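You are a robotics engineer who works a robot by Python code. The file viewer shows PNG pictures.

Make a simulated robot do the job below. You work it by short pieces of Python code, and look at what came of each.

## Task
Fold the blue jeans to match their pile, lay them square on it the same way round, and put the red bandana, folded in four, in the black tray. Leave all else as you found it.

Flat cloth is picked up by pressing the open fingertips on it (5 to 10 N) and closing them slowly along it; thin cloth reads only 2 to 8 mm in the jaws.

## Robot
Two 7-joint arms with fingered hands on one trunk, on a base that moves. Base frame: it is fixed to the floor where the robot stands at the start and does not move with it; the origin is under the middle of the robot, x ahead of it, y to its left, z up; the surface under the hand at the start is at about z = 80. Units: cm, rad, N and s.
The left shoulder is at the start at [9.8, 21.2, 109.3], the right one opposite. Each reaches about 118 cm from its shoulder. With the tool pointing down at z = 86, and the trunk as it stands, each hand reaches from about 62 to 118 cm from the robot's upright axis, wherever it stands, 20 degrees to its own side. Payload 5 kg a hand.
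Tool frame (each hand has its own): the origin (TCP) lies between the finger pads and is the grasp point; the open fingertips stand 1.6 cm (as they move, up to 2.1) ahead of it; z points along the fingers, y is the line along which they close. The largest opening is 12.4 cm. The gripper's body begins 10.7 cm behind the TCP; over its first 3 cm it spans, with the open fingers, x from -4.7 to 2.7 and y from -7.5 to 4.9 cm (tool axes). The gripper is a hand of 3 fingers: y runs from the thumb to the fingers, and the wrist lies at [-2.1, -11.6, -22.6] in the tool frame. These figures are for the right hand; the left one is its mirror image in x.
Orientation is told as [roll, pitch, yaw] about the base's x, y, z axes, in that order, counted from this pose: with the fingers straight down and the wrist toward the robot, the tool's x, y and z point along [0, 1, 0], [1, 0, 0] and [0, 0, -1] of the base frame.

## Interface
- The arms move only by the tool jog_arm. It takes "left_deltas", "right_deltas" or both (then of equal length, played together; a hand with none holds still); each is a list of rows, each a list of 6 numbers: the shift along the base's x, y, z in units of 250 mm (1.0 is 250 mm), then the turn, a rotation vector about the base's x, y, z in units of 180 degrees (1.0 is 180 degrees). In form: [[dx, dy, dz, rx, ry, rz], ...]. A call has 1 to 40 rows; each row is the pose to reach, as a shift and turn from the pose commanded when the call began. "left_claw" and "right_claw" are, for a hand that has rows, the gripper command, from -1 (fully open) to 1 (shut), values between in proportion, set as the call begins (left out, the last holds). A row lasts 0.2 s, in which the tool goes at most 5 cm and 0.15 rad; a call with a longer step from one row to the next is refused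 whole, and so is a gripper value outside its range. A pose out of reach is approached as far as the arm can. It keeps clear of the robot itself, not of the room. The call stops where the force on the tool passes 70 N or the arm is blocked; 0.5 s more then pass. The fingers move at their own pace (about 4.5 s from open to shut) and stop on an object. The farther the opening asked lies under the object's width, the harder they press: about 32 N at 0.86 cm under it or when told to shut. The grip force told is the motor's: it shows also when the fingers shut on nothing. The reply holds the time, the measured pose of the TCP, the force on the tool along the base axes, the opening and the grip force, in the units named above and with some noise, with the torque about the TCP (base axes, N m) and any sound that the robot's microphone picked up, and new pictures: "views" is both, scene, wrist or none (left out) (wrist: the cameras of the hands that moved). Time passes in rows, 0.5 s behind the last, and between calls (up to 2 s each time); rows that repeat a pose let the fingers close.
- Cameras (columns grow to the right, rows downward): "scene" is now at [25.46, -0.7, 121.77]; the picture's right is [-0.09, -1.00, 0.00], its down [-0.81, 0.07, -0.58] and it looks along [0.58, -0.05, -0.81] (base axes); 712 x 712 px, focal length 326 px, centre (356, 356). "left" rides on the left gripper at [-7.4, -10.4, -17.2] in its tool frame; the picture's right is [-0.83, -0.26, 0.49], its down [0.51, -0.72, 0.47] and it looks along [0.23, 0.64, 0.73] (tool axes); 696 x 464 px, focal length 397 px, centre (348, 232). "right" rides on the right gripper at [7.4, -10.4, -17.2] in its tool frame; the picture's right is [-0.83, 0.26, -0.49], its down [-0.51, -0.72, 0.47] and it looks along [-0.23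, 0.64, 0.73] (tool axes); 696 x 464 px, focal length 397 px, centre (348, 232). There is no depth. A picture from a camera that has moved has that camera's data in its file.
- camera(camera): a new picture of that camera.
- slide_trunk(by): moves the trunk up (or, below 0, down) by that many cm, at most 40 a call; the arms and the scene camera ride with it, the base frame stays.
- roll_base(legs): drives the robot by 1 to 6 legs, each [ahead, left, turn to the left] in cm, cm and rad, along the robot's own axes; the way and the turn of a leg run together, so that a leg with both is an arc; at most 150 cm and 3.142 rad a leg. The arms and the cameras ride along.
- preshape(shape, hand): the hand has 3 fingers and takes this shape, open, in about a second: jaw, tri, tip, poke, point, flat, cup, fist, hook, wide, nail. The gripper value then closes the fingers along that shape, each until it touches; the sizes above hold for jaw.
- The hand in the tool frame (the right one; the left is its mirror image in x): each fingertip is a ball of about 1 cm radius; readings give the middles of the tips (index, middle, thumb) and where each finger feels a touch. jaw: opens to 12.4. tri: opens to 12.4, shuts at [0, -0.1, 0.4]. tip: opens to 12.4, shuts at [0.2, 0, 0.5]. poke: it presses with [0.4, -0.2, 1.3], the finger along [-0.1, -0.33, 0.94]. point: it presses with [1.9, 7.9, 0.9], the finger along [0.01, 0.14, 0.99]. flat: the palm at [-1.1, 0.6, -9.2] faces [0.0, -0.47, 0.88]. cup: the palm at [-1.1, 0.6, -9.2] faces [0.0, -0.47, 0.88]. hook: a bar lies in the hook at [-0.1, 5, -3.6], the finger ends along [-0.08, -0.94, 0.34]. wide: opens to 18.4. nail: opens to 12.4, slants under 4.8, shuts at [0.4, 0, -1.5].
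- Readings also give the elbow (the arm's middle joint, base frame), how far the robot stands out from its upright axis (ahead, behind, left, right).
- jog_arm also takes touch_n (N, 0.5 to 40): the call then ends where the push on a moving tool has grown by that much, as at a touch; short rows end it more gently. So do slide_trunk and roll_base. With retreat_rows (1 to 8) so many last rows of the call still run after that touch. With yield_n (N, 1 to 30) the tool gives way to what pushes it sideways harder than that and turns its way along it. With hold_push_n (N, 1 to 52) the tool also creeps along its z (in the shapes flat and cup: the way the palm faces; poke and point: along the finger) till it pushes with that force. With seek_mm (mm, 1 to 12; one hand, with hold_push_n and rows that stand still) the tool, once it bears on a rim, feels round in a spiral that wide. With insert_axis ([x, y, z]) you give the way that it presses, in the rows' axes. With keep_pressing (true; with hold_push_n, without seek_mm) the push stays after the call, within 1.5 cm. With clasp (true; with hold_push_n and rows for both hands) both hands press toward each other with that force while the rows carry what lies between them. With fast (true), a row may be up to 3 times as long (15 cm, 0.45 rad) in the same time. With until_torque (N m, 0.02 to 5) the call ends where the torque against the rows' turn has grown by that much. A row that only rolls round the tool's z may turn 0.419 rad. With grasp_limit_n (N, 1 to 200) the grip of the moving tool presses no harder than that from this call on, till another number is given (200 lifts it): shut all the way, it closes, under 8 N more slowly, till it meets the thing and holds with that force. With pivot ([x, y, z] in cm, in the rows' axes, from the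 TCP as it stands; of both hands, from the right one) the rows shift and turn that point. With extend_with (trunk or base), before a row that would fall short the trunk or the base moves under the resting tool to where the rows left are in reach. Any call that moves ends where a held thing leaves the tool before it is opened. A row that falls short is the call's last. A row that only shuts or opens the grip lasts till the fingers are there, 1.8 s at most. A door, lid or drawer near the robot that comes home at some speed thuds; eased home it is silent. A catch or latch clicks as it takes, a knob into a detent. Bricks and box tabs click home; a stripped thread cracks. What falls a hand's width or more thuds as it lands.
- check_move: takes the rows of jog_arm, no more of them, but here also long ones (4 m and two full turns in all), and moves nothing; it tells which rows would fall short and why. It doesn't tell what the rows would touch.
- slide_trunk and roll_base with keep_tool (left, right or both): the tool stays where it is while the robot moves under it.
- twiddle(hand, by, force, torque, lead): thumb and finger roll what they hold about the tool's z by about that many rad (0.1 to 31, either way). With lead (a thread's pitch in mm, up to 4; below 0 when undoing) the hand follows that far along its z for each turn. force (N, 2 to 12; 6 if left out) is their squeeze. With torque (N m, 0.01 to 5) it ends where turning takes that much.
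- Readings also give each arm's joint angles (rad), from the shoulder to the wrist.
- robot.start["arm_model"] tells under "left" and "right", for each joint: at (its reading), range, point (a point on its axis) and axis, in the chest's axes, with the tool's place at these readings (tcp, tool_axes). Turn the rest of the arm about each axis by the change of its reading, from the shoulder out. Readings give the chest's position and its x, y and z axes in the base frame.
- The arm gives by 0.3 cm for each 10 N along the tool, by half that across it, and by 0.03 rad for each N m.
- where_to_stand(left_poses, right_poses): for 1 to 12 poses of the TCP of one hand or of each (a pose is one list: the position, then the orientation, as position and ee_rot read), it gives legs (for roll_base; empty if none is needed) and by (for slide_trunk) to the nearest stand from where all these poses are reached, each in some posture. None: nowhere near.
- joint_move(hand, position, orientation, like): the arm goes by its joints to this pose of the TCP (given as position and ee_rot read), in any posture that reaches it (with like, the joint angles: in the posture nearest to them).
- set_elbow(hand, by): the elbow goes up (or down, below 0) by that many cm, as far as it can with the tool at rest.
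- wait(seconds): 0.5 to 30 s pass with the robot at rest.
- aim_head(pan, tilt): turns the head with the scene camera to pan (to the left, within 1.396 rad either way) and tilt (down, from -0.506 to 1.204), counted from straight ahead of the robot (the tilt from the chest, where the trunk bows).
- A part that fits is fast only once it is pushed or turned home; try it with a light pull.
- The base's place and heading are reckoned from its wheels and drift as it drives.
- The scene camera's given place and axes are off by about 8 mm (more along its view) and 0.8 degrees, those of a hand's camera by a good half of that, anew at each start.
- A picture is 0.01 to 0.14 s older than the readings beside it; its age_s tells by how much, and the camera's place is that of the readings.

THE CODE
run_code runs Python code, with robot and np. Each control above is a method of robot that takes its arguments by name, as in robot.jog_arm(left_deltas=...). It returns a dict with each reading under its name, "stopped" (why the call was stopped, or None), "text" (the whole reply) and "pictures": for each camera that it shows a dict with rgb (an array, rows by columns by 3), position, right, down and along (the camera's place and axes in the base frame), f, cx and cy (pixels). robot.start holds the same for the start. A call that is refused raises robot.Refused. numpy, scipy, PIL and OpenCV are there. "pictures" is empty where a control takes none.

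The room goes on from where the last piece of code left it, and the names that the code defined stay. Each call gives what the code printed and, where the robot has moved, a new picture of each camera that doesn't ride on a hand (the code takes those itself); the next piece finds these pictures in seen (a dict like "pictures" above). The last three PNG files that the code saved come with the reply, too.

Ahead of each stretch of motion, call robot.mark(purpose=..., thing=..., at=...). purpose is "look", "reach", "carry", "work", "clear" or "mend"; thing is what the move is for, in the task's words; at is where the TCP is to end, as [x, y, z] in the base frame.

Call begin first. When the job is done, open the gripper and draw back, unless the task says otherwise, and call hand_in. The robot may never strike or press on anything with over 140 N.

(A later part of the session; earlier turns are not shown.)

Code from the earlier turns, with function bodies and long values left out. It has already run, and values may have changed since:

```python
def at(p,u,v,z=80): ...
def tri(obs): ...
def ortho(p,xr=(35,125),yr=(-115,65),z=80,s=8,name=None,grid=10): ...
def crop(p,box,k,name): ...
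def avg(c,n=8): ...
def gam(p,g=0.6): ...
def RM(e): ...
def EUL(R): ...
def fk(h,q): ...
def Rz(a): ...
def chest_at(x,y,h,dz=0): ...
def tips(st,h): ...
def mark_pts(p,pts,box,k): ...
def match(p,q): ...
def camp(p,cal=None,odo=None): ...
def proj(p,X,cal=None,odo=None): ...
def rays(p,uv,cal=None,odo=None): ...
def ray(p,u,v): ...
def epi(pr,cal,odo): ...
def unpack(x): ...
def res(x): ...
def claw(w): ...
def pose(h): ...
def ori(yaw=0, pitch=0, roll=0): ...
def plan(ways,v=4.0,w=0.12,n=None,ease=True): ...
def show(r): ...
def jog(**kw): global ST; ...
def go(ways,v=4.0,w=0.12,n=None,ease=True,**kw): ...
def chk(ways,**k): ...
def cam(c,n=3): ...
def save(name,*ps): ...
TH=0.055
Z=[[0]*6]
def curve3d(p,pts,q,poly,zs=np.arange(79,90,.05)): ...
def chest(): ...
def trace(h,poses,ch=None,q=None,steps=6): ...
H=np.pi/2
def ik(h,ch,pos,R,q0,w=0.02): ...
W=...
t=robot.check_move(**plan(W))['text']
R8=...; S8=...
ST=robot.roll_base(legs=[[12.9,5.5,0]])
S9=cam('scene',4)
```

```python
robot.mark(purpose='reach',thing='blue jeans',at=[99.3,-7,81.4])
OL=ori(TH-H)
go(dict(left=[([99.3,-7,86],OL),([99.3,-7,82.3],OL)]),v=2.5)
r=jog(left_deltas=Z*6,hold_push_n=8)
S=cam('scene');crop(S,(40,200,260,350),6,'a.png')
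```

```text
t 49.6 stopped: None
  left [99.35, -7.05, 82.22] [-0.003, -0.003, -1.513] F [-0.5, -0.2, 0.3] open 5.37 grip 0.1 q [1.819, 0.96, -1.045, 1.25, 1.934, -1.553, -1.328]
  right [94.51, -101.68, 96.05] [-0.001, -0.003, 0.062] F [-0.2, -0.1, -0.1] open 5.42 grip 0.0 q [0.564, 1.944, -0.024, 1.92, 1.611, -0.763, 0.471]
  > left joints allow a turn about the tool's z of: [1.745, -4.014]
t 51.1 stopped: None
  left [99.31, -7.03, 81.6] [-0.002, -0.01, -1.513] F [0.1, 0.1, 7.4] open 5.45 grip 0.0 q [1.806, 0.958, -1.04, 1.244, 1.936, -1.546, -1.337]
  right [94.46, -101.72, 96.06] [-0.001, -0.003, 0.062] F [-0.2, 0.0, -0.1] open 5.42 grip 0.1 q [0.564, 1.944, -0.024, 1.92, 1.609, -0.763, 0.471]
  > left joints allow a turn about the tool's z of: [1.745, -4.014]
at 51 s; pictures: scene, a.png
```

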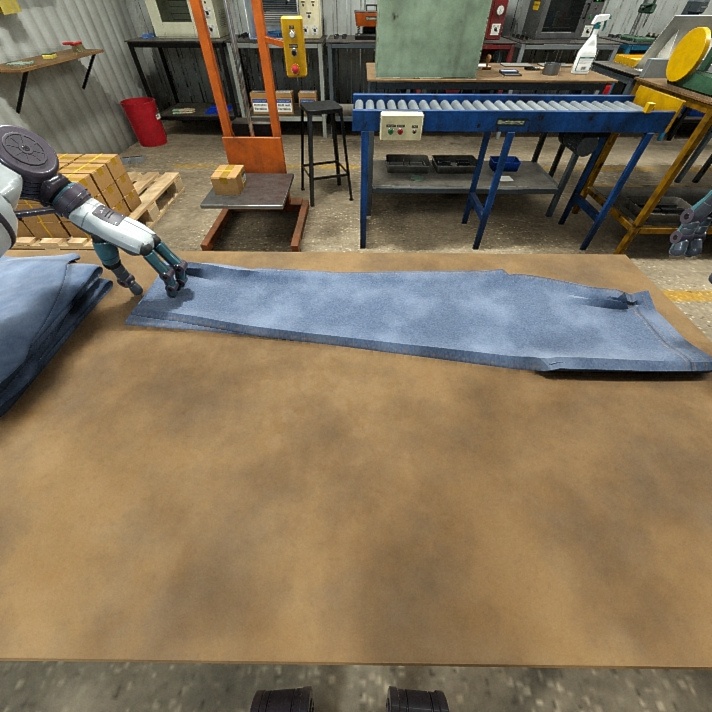

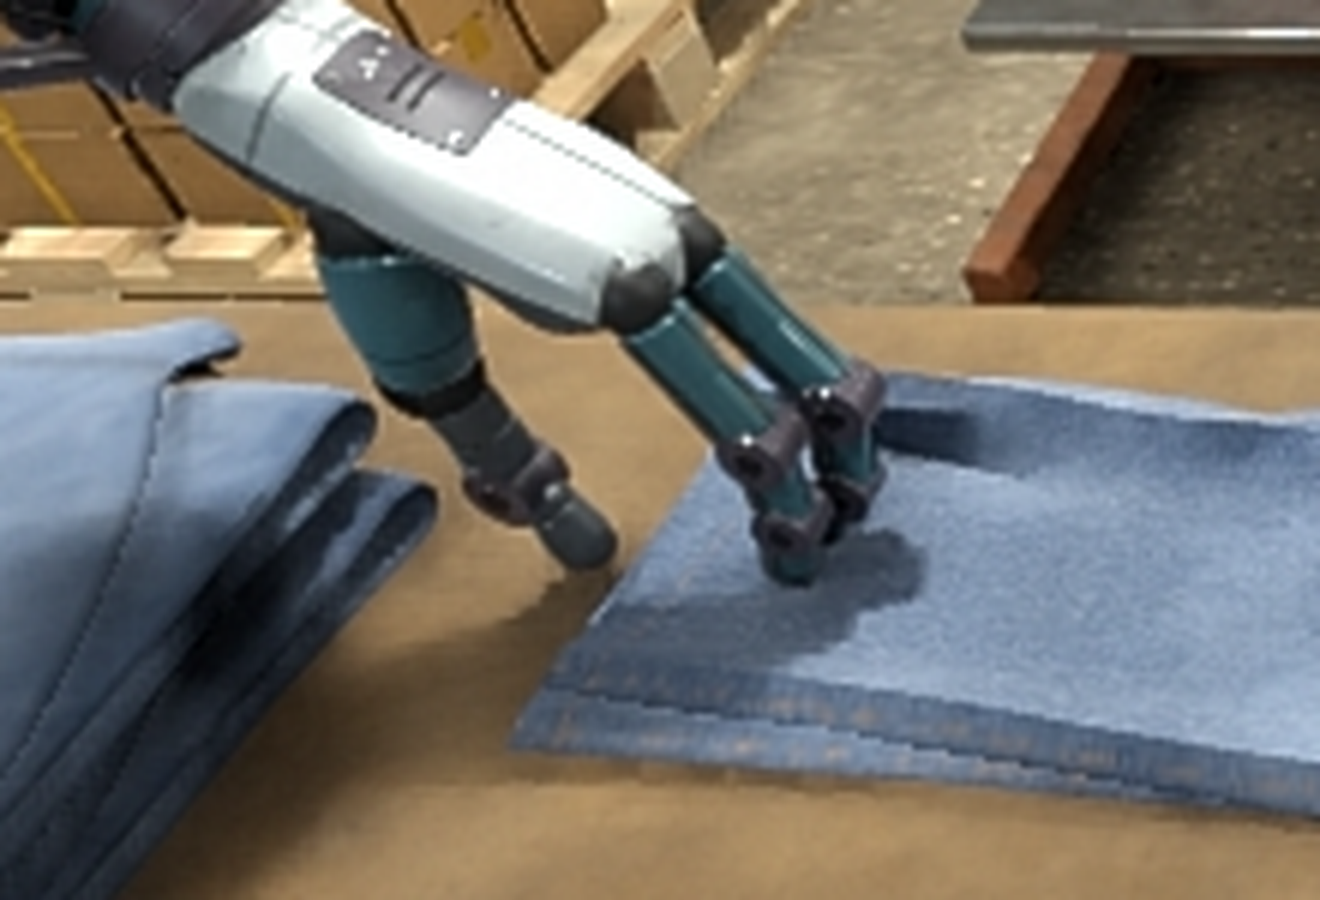

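```python
robot.mark(purpose='work',thing='blue jeans',at=[102,-66,84])
r=jog(left_deltas=Z*10,hold_push_n=8,left_claw=1,grasp_limit_n=15)
print(ST['left_fingertips'])
S=cam('scene');crop(S,(40,200,260,350),6,'a.png')
go(dict(left=[([99.4,-9,89],OL)]),v=2)
S=cam('scene');crop(S,(40,200,260,350),6,'b.png')
```

```text
t 56.1 stopped: None
  left [99.37, -7.27, 81.58] [-0.002, -0.012, -1.513] F [-0.6, -4.9, 8.1] open 1.28 grip 14.6 q [1.805, 0.956, -1.037, 1.244, 1.936, -1.546, -1.337]
  right [94.43, -101.76, 96.07] [0.0, -0.005, 0.062] F [-0.3, -0.1, -0.1] open 5.42 grip 0.2 q [0.564, 1.944, -0.024, 1.92, 1.611, -0.763, 0.471]
  > left joints allow a turn about the tool's z of: [1.745, -4.014]
[[-0.91, 2.59, 0.43], [1.64, 2.4, 0.42], [-0.17, 0.54, 0.03]]
t 57.7 stopped: None
  left [99.39, -8.74, 88.52] [0.005, 0.009, -1.522] F [-0.7, -0.7, -0.3] open 1.22 grip 14.7 q [1.894, 0.953, -1.03, 1.292, 1.934, -1.609, -1.244]
  right [94.49, -101.71, 96.07] [-0.001, -0.003, 0.062] F [-0.3, -0.1, 0.1] open 5.42 grip 0.0 q [0.564, 1.944, -0.024, 1.92, 1.611, -0.764, 0.471]
  > left joints allow a turn about the tool's z of: [1.745, -4.014]
at 58 s; pictures: scene, a.png, b.png
```

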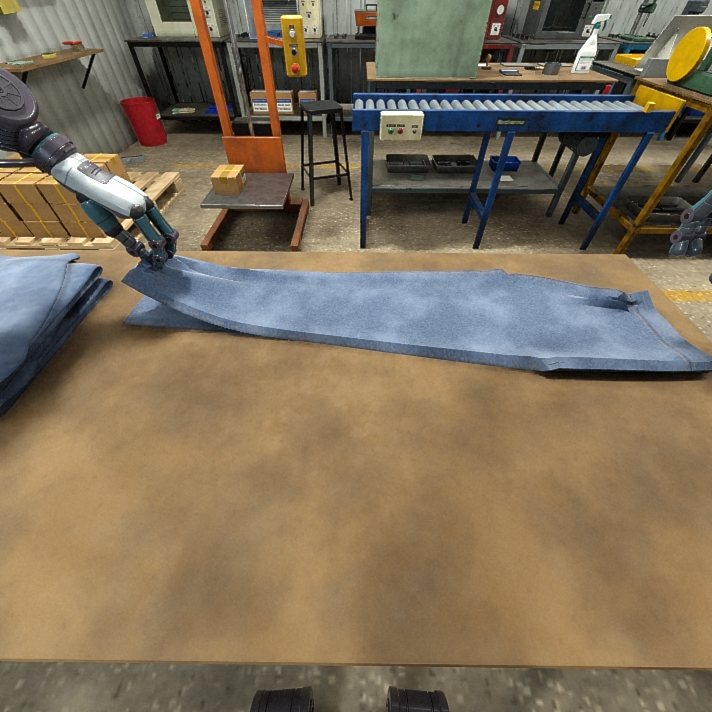

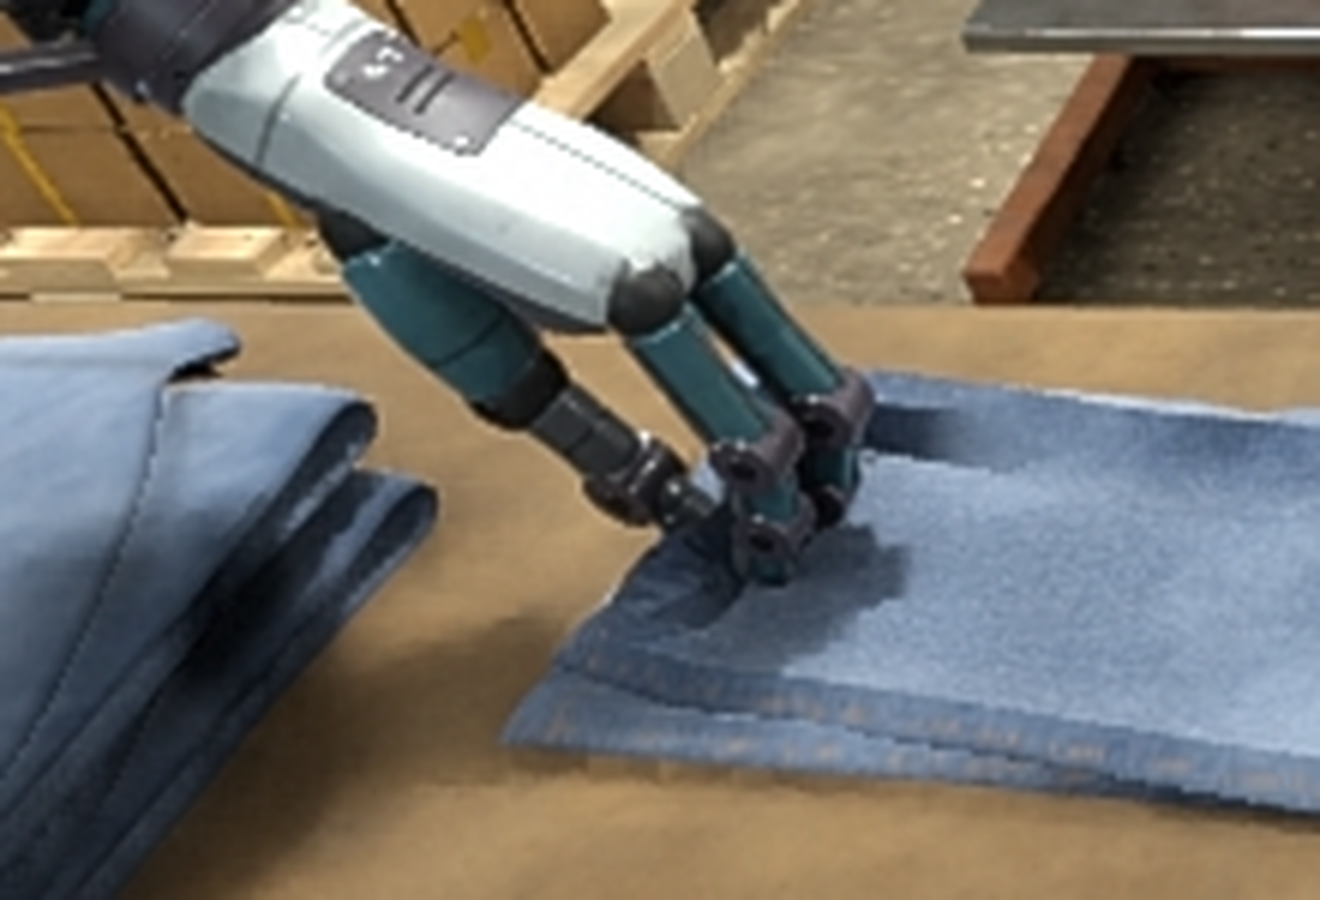

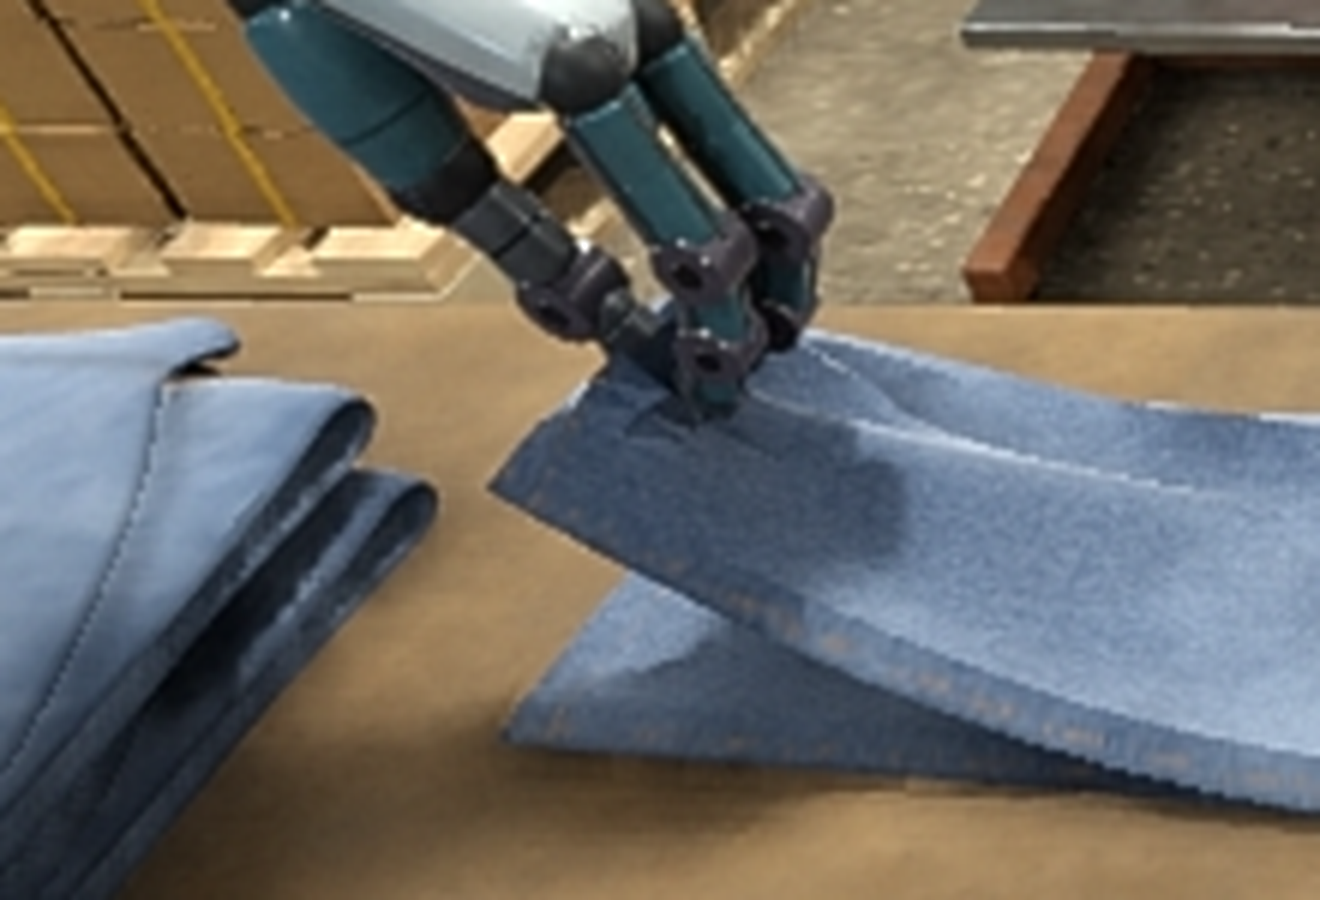

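```python
def hemarc(x0,x1,y1,z1,p1=0.7):
    A=[(-16,97),(-27,103.5),(-38,105.5),(-49,102),(-59,93),(y1,z1)]
    ps=np.array([0,0.1,0.3,0.6,0.85,1])*p1
    return [([x0+(x1-x0)*(y+9)/(y1+9),y+1.5*np.cos(p),z+1.5*np.sin(p)],ori(TH-H,p)) for (y,z),p in zip(A,ps)]
W=dict(left=hemarc(99.4,101.3,-65.5,84))
t=robot.check_move(**plan(W,v=3.5))['text'];print(t)
if t.startswith('every row'):
    go(W,v=3.5)
    S=cam('scene');crop(S,(200,180,560,400),4,'a.png');ortho(S,name='b.png',yr=(-120,15),xr=(65,125),z=81.5,s=10,grid=5)
    save('c.png',cam('left'),cam('right'))
```

```text
every row is in reach
left fingertips at the last pose, as now bent (base frame): [[100.5, -66.0, 83.1], [103.0, -65.7, 83.2], [101.2, -64.7, 84.7]]
t 63.4 stopped: None
  left [101.34, -64.35, 84.97] [-0.004, 0.7, -1.517] F [-0.5, 0.5, -0.1] open 1.22 grip 15.1 q [2.155, -0.031, -1.491, 1.093, 1.475, -1.674, -0.463]
  right [94.52, -101.71, 96.05] [-0.001, -0.003, 0.062] F [-0.2, 0.3, -0.1] open 5.42 grip 0.0 q [0.567, 1.944, -0.026, 1.92, 1.613, -0.764, 0.471]
  > left joints allow a turn about the tool's z of: [0.873, -2.443]
at 64 s; pictures: scene, a.png, b.png, c.png
```

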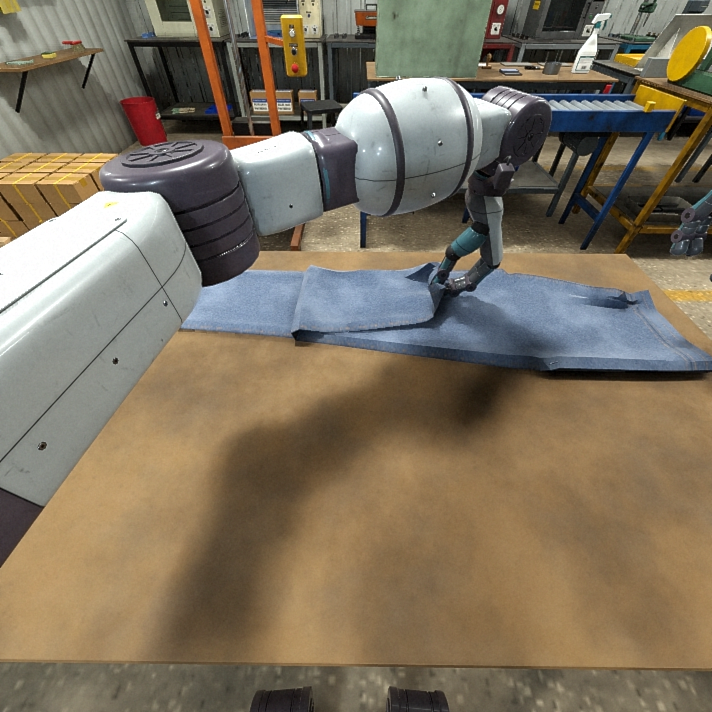

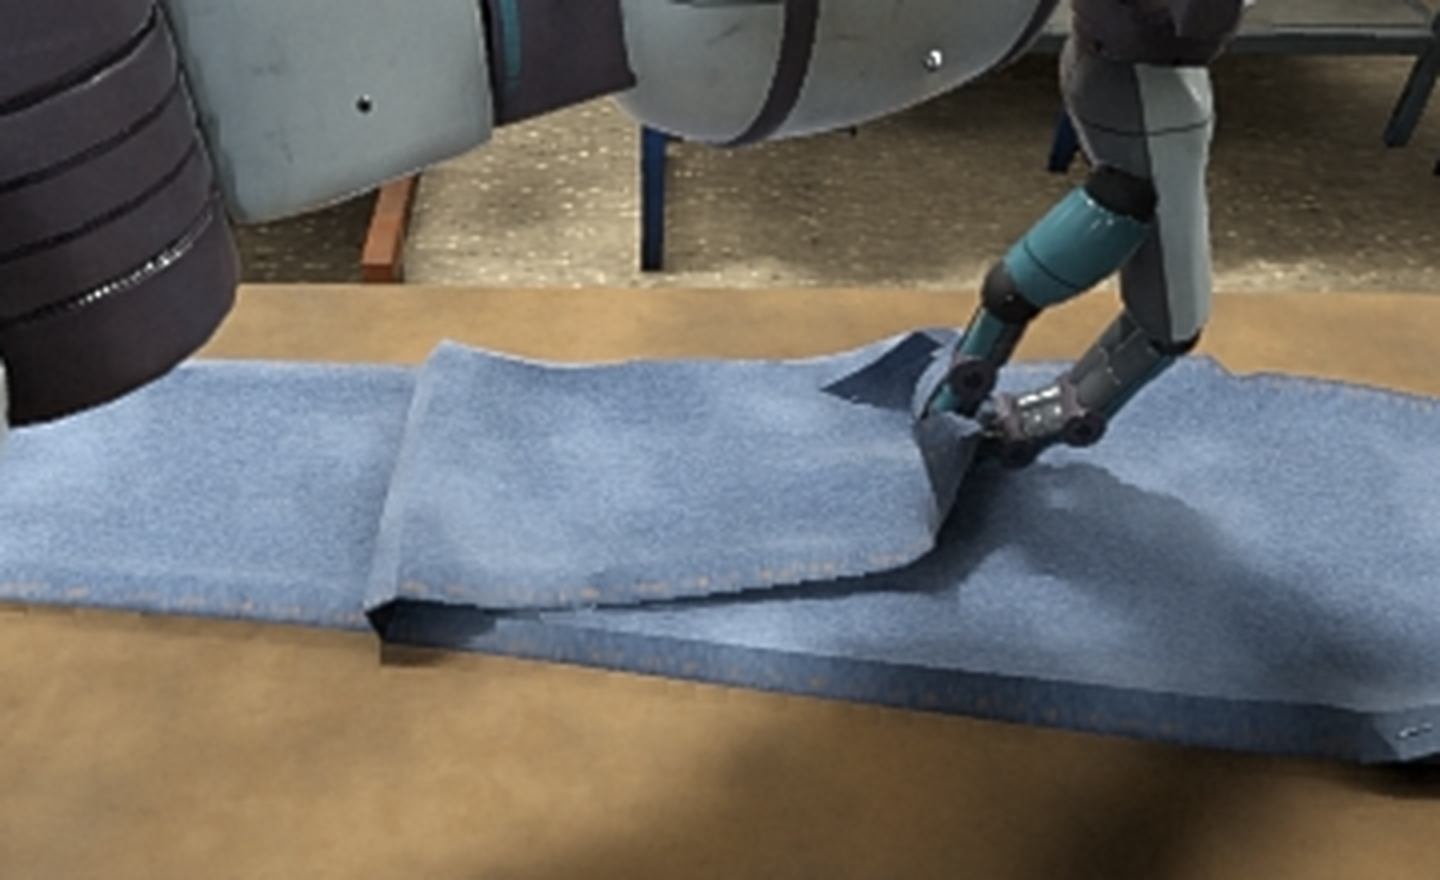

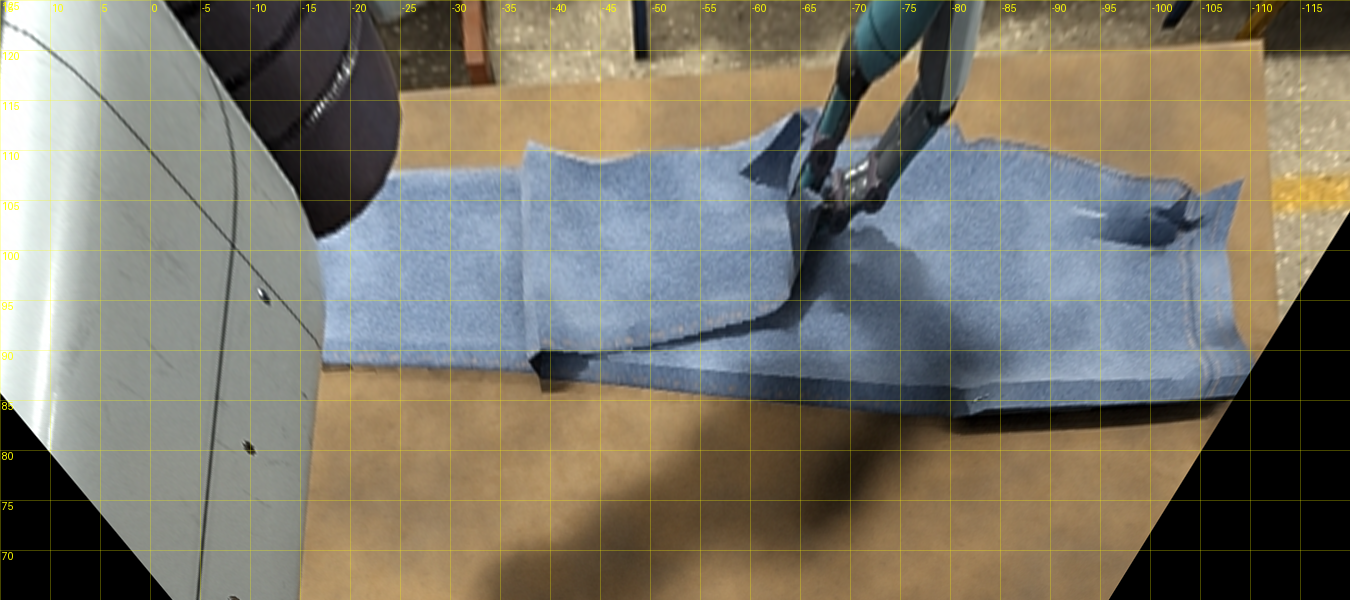

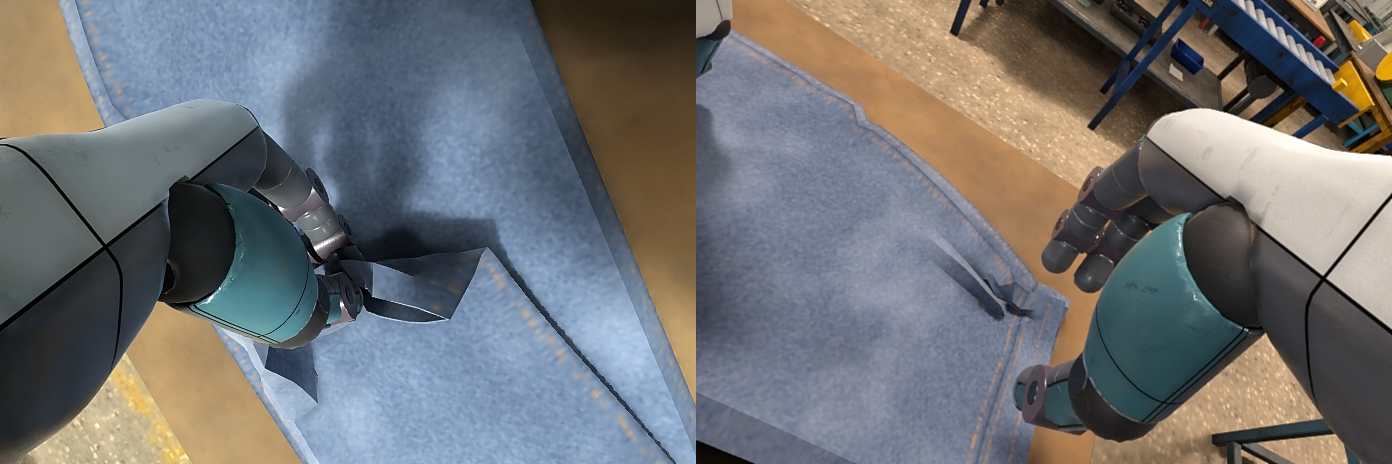

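```python
robot.mark(purpose='clear',thing='blue jeans',at=[101.3,-64,84.2])
go(dict(left=[([101.3,-64,84.2],OL)]),w=0.09,left_claw=claw(6.5))
S=cam('scene');crop(S,(300,200,540,380),5,'a.png');save('c.png',cam('left'))
```

```text
t 66.1 stopped: None
  left [101.28, -63.99, 84.19] [0.0, -0.002, -1.51] F [-0.5, 0.2, -0.3] open 6.32 grip 0.0 q [1.923, 0.283, -1.213, 1.41, 1.592, -1.236, -0.552]
  right [94.49, -101.69, 96.07] [-0.001, -0.003, 0.062] F [0.1, 0.0, -0.1] open 5.42 grip 0.1 q [0.564, 1.943, -0.024, 1.92, 1.609, -0.763, 0.473]
  > left joints allow a turn about the tool's z of: [2.269, -3.491]
at 66 s; pictures: scene, a.png, c.png
```

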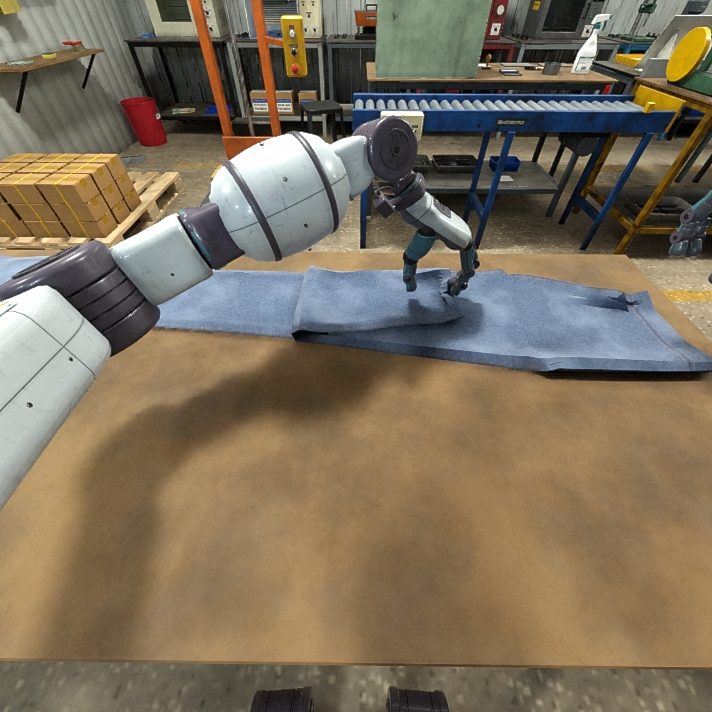

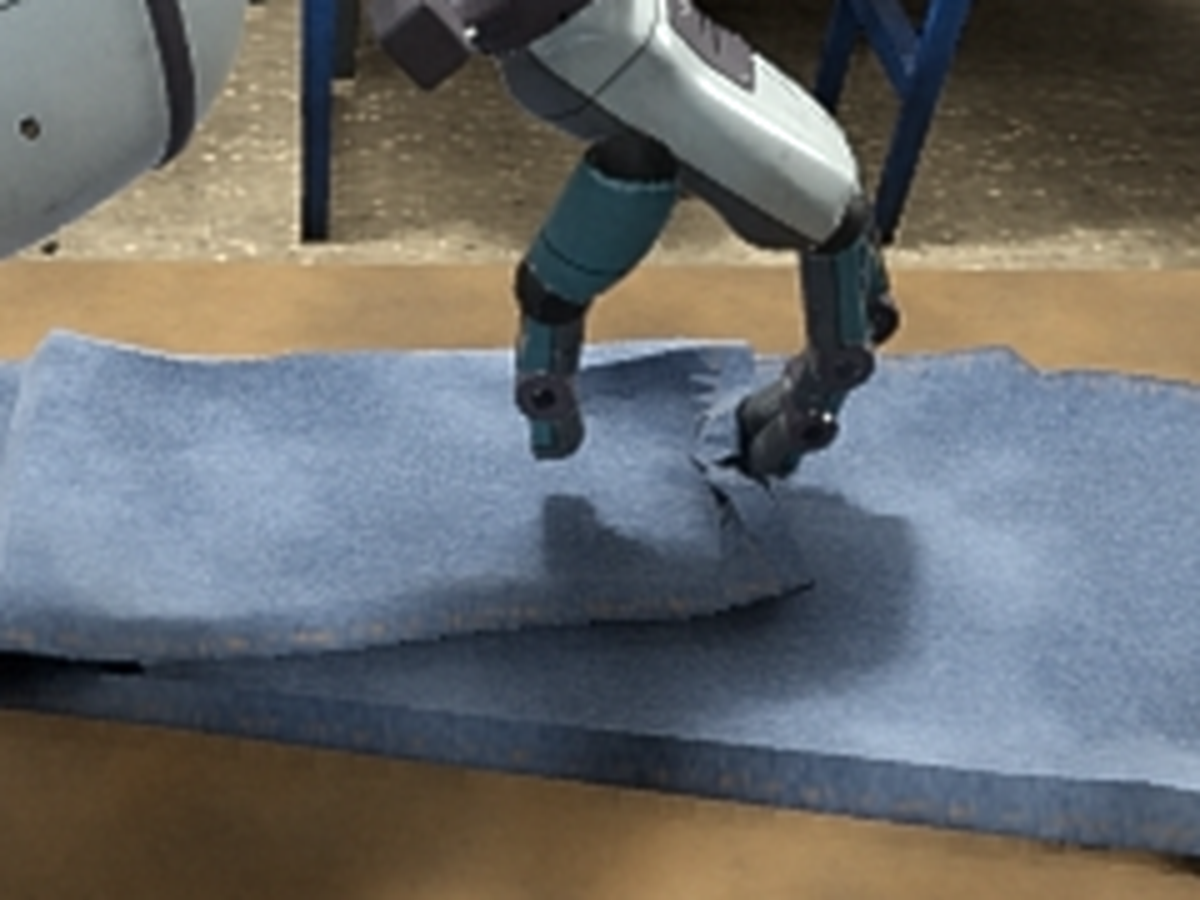

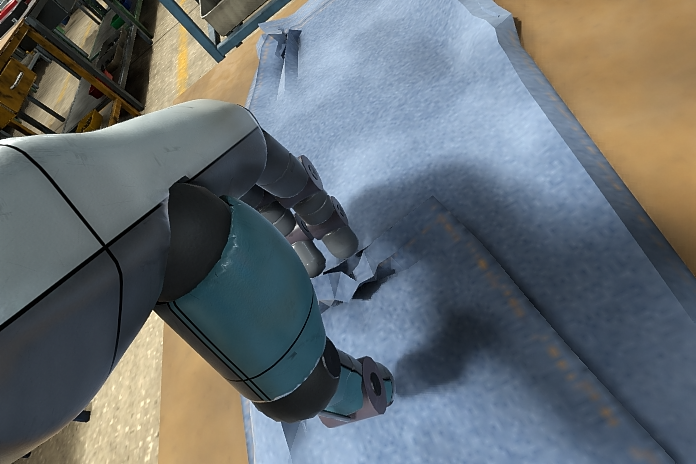

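```python
robot.mark(purpose='reach',thing='blue jeans',at=[99.3,-6.6,81.4])
go(dict(left=[([101.3,-65,89],OL),([100.5,-45,93],OL),([99.3,-9,89],OL),([99.3,-6.6,85],OL)]),v=4.5,left_claw=claw(5.2))
S=cam('scene');crop(S,(40,200,260,350),6,'a.png');ortho(S,name='b.png',yr=(-120,15),xr=(65,125),z=80.5,s=10,grid=5)
```

```text
t 70.6 stopped: None
  left [99.24, -6.61, 85.02] [0.0, 0.002, -1.519] F [-0.4, -0.2, 0.0] open 5.19 grip 0.0 q [1.827, 0.955, -0.988, 1.253, 1.911, -1.609, -1.304]
  right [94.5, -101.7, 96.07] [-0.001, -0.003, 0.062] F [0.0, 0.0, -0.1] open 5.42 grip 0.1 q [0.567, 1.944, -0.026, 1.92, 1.613, -0.764, 0.471]
  > left joints allow a turn about the tool's z of: [1.745, -4.014]
at 71 s; pictures: scene, a.png, b.png
```

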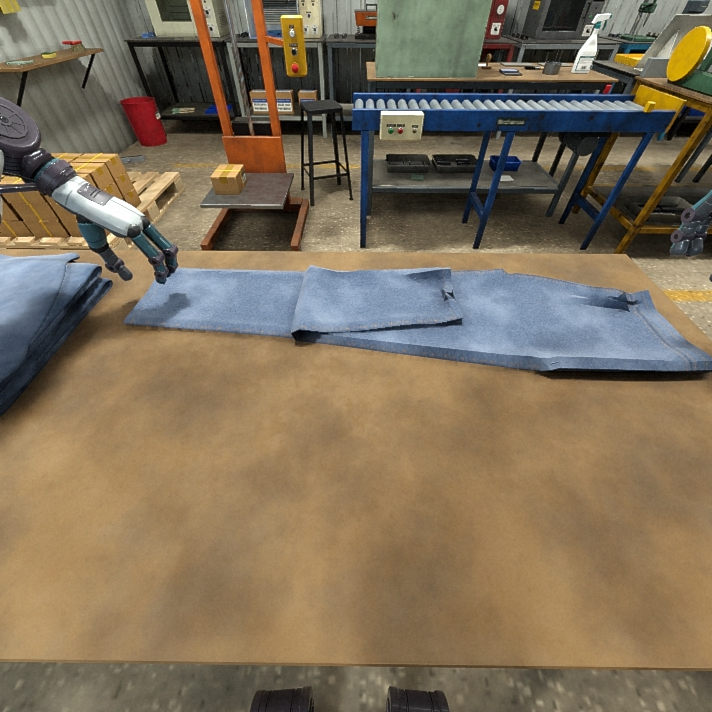

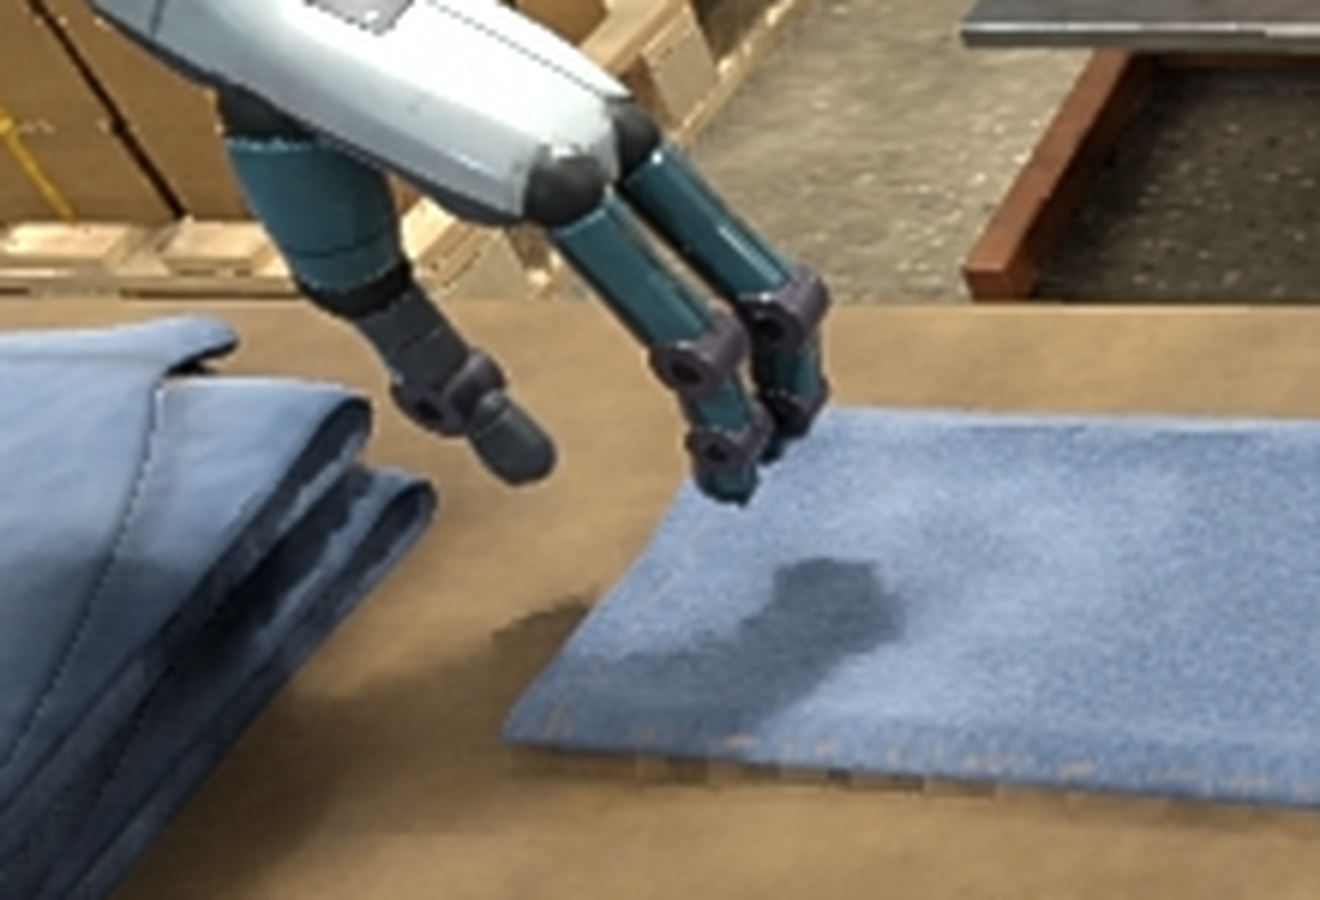

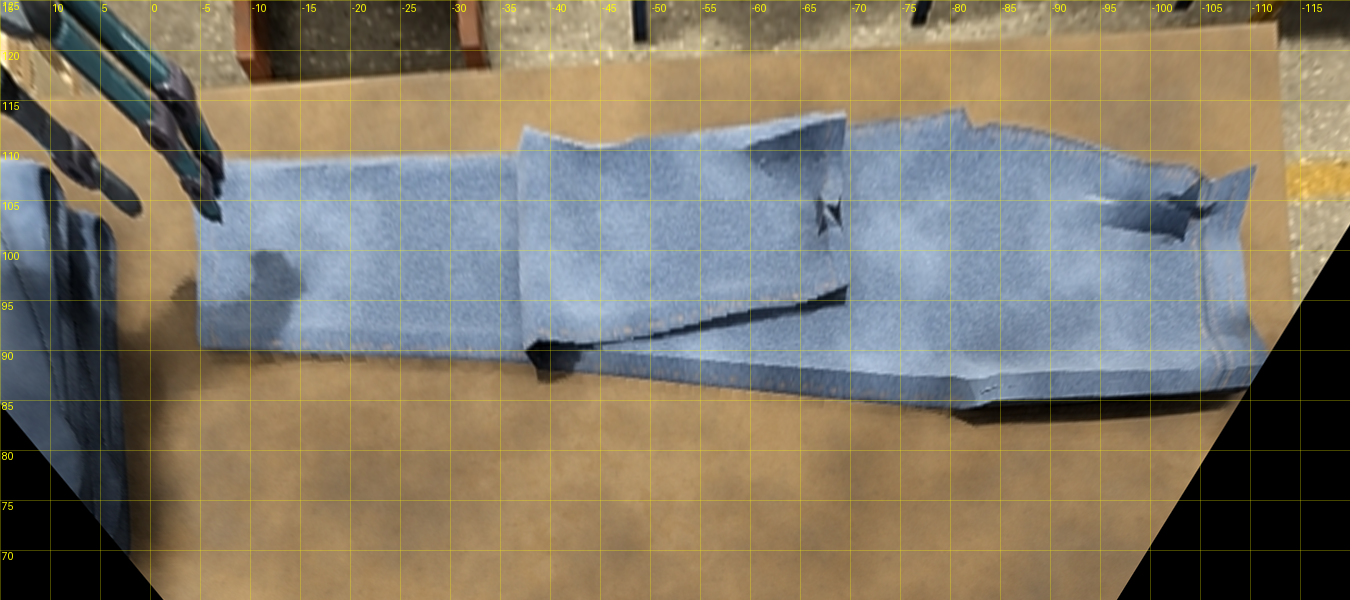

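```python
go(dict(left=[([99.3,-6.9,82.0],OL)]),v=1.5)
r=jog(left_deltas=Z*5,hold_push_n=8)
robot.mark(purpose='work',thing='blue jeans',at=[101.5,-63,85.5])
r=jog(left_deltas=Z*10,hold_push_n=8,left_claw=1,grasp_limit_n=8)
print(ST['left_fingertips'])
go(dict(left=[([99.4,-9,89],OL)]),v=2)
S=cam('scene');crop(S,(40,200,260,350),6,'b.png')
```

```text
t 71.7 stopped: None
  left [99.38, -6.85, 82.0] [0.0, 0.002, -1.519] F [-0.3, -0.2, 0.3] open 5.19 grip 0.0 q [1.801, 0.953, -1.012, 1.248, 1.911, -1.569, -1.33]
  right [94.51, -101.69, 96.06] [-0.001, -0.003, 0.062] F [0.1, 0.0, -0.1] open 5.42 grip 0.2 q [0.567, 1.944, -0.026, 1.92, 1.611, -0.764, 0.471]
  > left joints allow a turn about the tool's z of: [1.745, -4.014]
t 73.2 stopped: None
  left [99.31, -6.91, 81.37] [0.002, -0.007, -1.518] F [-1.4, 1.1, 9.2] open 5.16 grip 0.1 q [1.787, 0.951, -1.007, 1.244, 1.915, -1.56, -1.34]
  right [94.42, -101.71, 96.09] [0.0, -0.005, 0.062] F [0.0, -0.2, -0.2] open 5.42 grip 0.1 q [0.567, 1.944, -0.026, 1.92, 1.611, -0.764, 0.471]
  > left joints allow a turn about the tool's z of: [1.745, -4.014]
t 78.7 stopped: None
  left [99.32, -7.14, 81.31] [0.002, -0.007, -1.518] F [0.2, -4.3, 7.9] open 1.83 grip 8.0 q [1.784, 0.951, -1.002, 1.246, 1.913, -1.559, -1.339]
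  right [94.43, -101.76, 96.08] [0.0, -0.005, 0.062] F [0.0, -0.2, -0.1] open 5.42 grip 0.1 q [0.567, 1.944, -0.026, 1.92, 1.611, -0.764, 0.471]
  > left joints allow a turn about the tool's z of: [1.745, -4.014]
[[-0.77, 2.9, 0.41], [1.66, 2.8, 0.4], [-0.1, 0.05, 0.09]]
t 79.9 stopped: stopped in row 4 (left hand): the held thing left the tool; the commanded pose is now the measured one
  left [99.38, -8.17, 86.29] [0.002, 0.004, -1.518] F [-0.4, 0.1, 0.1] open 0.96 grip 0.0 q [1.836, 0.944, -0.977, 1.278, 1.904, -1.611, -1.265]
  right [94.49, -101.7, 96.05] [-0.001, -0.003, 0.062] F [0.1, 0.2, -0.3] open 5.42 grip 0.1 q [0.567, 1.944, -0.026, 1.92, 1.613, -0.764, 0.471]
  > left joints allow a turn about the tool's z of: [1.745, -4.014]
  > stopped in row 4 (left hand): the held thing left the tool; the commanded pose is now the measured one
at 80 s; pictures: scene, b.png
```

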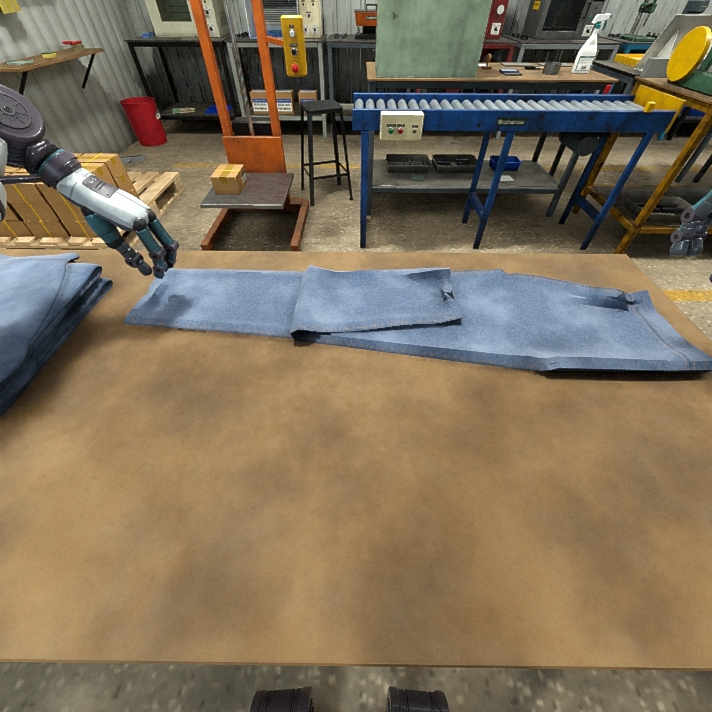

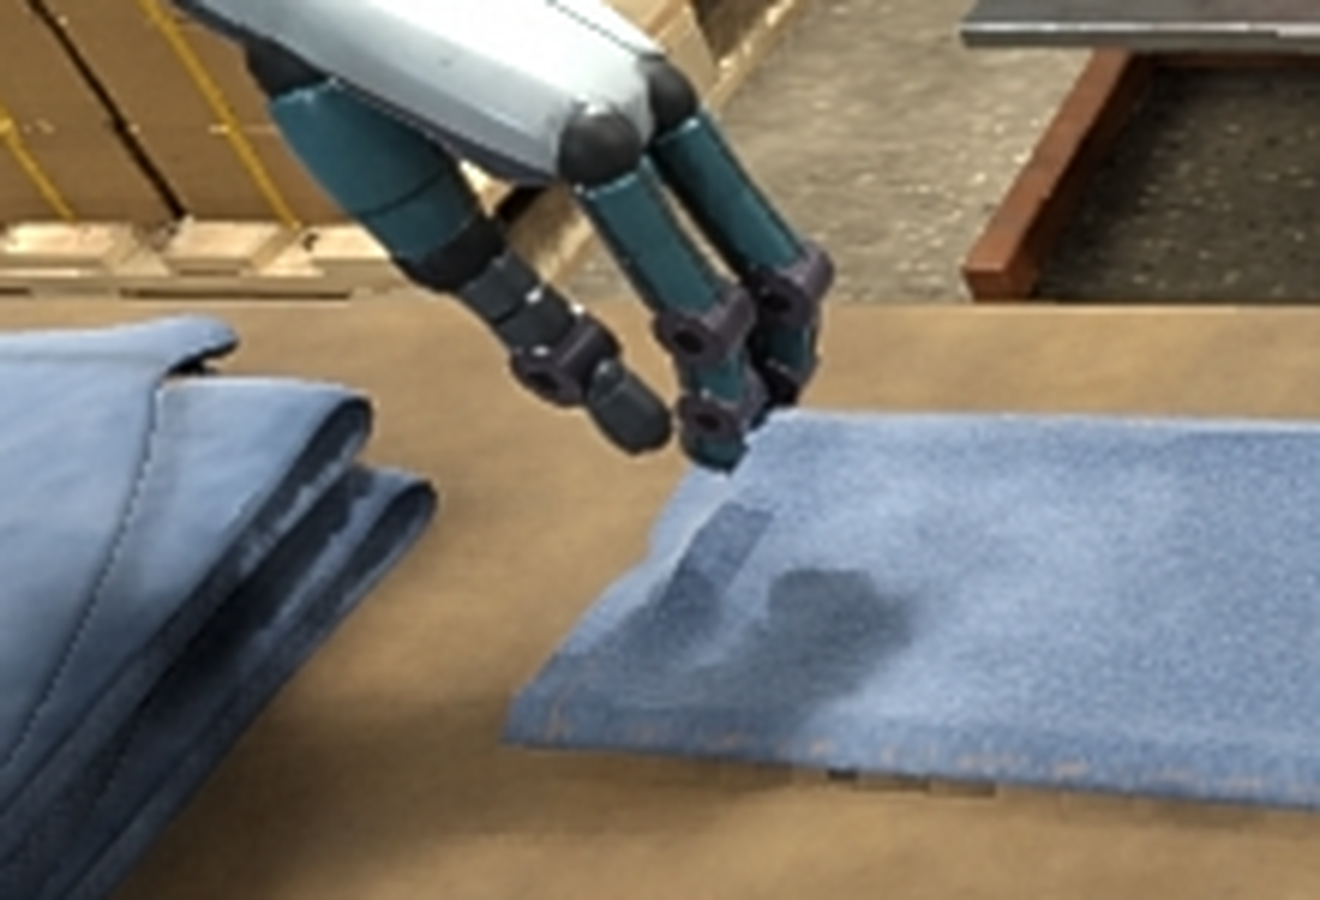

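```python
robot.mark(purpose='mend',thing='blue jeans',at=[99.3,-7,81.4])
O=ori(TH-H,-0.04)
go(dict(left=[([99.3,-7,84.5],O),([99.3,-7,82.0],O)]),n=8,left_claw=claw(5.6),grasp_limit_n=18)
r=jog(left_deltas=Z*5,hold_push_n=7)
r=jog(left_deltas=Z*10,hold_push_n=7,left_claw=1)
print(ST['left_fingertips'])
robot.mark(purpose='work',thing='blue jeans',at=[101.5,-63,85.5])
go(dict(left=[([99.4,-9,89],OL)]),v=2)
S=cam('scene');crop(S,(40,200,260,350),6,'b.png')
```

```text
t 82.2 stopped: None
  left [99.31, -6.96, 81.96] [0.0, -0.038, -1.519] F [-0.1, -0.7, 0.0] open 5.39 grip 0.0 q [1.765, 0.946, -0.956, 1.236, 1.922, -1.581, -1.34]
  right [94.5, -101.69, 96.05] [-0.001, -0.003, 0.062] F [0.1, 0.3, -0.3] open 5.42 grip 0.0 q [0.567, 1.944, -0.026, 1.92, 1.611, -0.764, 0.471]
  > left joints allow a turn about the tool's z of: [1.745, -4.014]
t 83.7 stopped: None
  left [99.34, -6.97, 81.44] [0.002, -0.033, -1.518] F [-0.3, -0.6, 7.9] open 5.51 grip 0.0 q [1.759, 0.942, -0.956, 1.234, 1.913, -1.576, -1.346]
  right [94.44, -101.72, 96.06] [0.0, -0.003, 0.062] F [0.1, 0.2, -0.4] open 5.42 grip 0.0 q [0.567, 1.944, -0.026, 1.92, 1.611, -0.764, 0.471]
  > left_touch: [-, -, [-0.55, -4.42, 1.56]]
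  > left joints allow a turn about the tool's z of: [1.745, -4.014]
t 88.9 stopped: None
  left [99.37, -7.23, 81.35] [0.004, -0.044, -1.52] F [0.3, -2.4, 7.1] open 0.46 grip 17.8 q [1.752, 0.942, -0.949, 1.232, 1.922, -1.573, -1.349]
  right [94.45, -101.74, 96.06] [0.0, -0.005, 0.062] F [0.3, 0.2, -0.3] open 5.42 grip 0.1 q [0.567, 1.944, -0.026, 1.92, 1.611, -0.764, 0.471]
  > left joints allow a turn about the tool's z of: [1.745, -4.014]
[[-0.91, 1.73, 0.38], [1.48, 1.14, 0.51], [-0.11, -0.24, 0.17]]
t 90.5 stopped: None
  left [99.38, -8.81, 88.64] [-0.007, -0.002, -1.513] F [-0.3, -0.9, -0.6] open 0.41 grip 18.4 q [1.855, 0.934, -0.953, 1.283, 1.902, -1.644, -1.225]
  right [94.48, -101.69, 96.08] [-0.001, -0.003, 0.062] F [0.1, 0.2, -0.1] open 5.42 grip 0.1 q [0.567, 1.944, -0.026, 1.92, 1.613, -0.764, 0.471]
  > left joints allow a turn about the tool's z of: [1.745, -4.014]
at 91 s; pictures: scene, b.png
```

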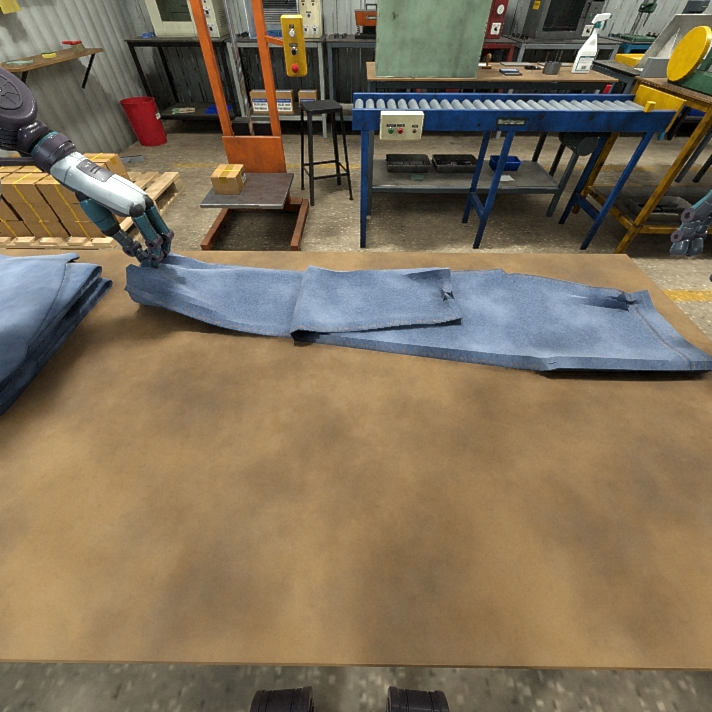

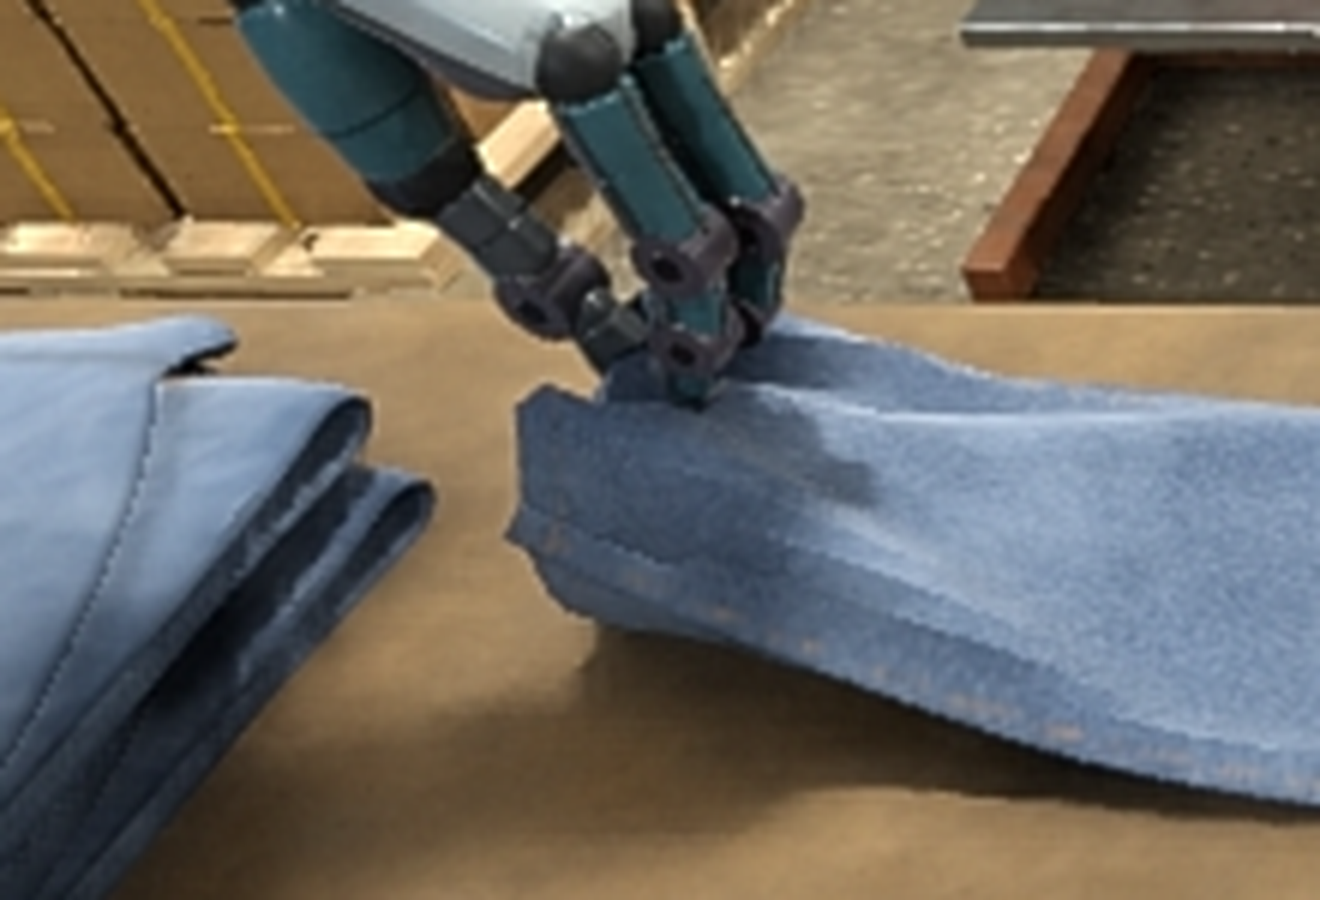

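```python
W=dict(left=hemarc(99.4,101.3,-64.6,84.6))
go(W,v=3.5)
S=cam('scene');crop(S,(200,180,560,400),4,'a.png');ortho(S,name='b.png',yr=(-120,15),xr=(65,125),z=82,s=10,grid=5)
save('c.png',cam('left'),cam('right'))
```

```text
t 96.3 stopped: None
  left [101.24, -63.44, 85.54] [0.007, 0.7, -1.51] F [-1.1, 0.5, -0.1] open 0.38 grip 18.2 q [2.133, -0.012, -1.442, 1.124, 1.428, -1.705, -0.459]
  right [94.5, -101.68, 96.05] [-0.001, -0.003, 0.062] F [0.3, 0.1, 0.1] open 5.42 grip 0.0 q [0.565, 1.944, -0.026, 1.92, 1.611, -0.764, 0.471]
  > left joints allow a turn about the tool's z of: [0.873, -2.443]
at 97 s; pictures: scene, a.png, b.png, c.png
```

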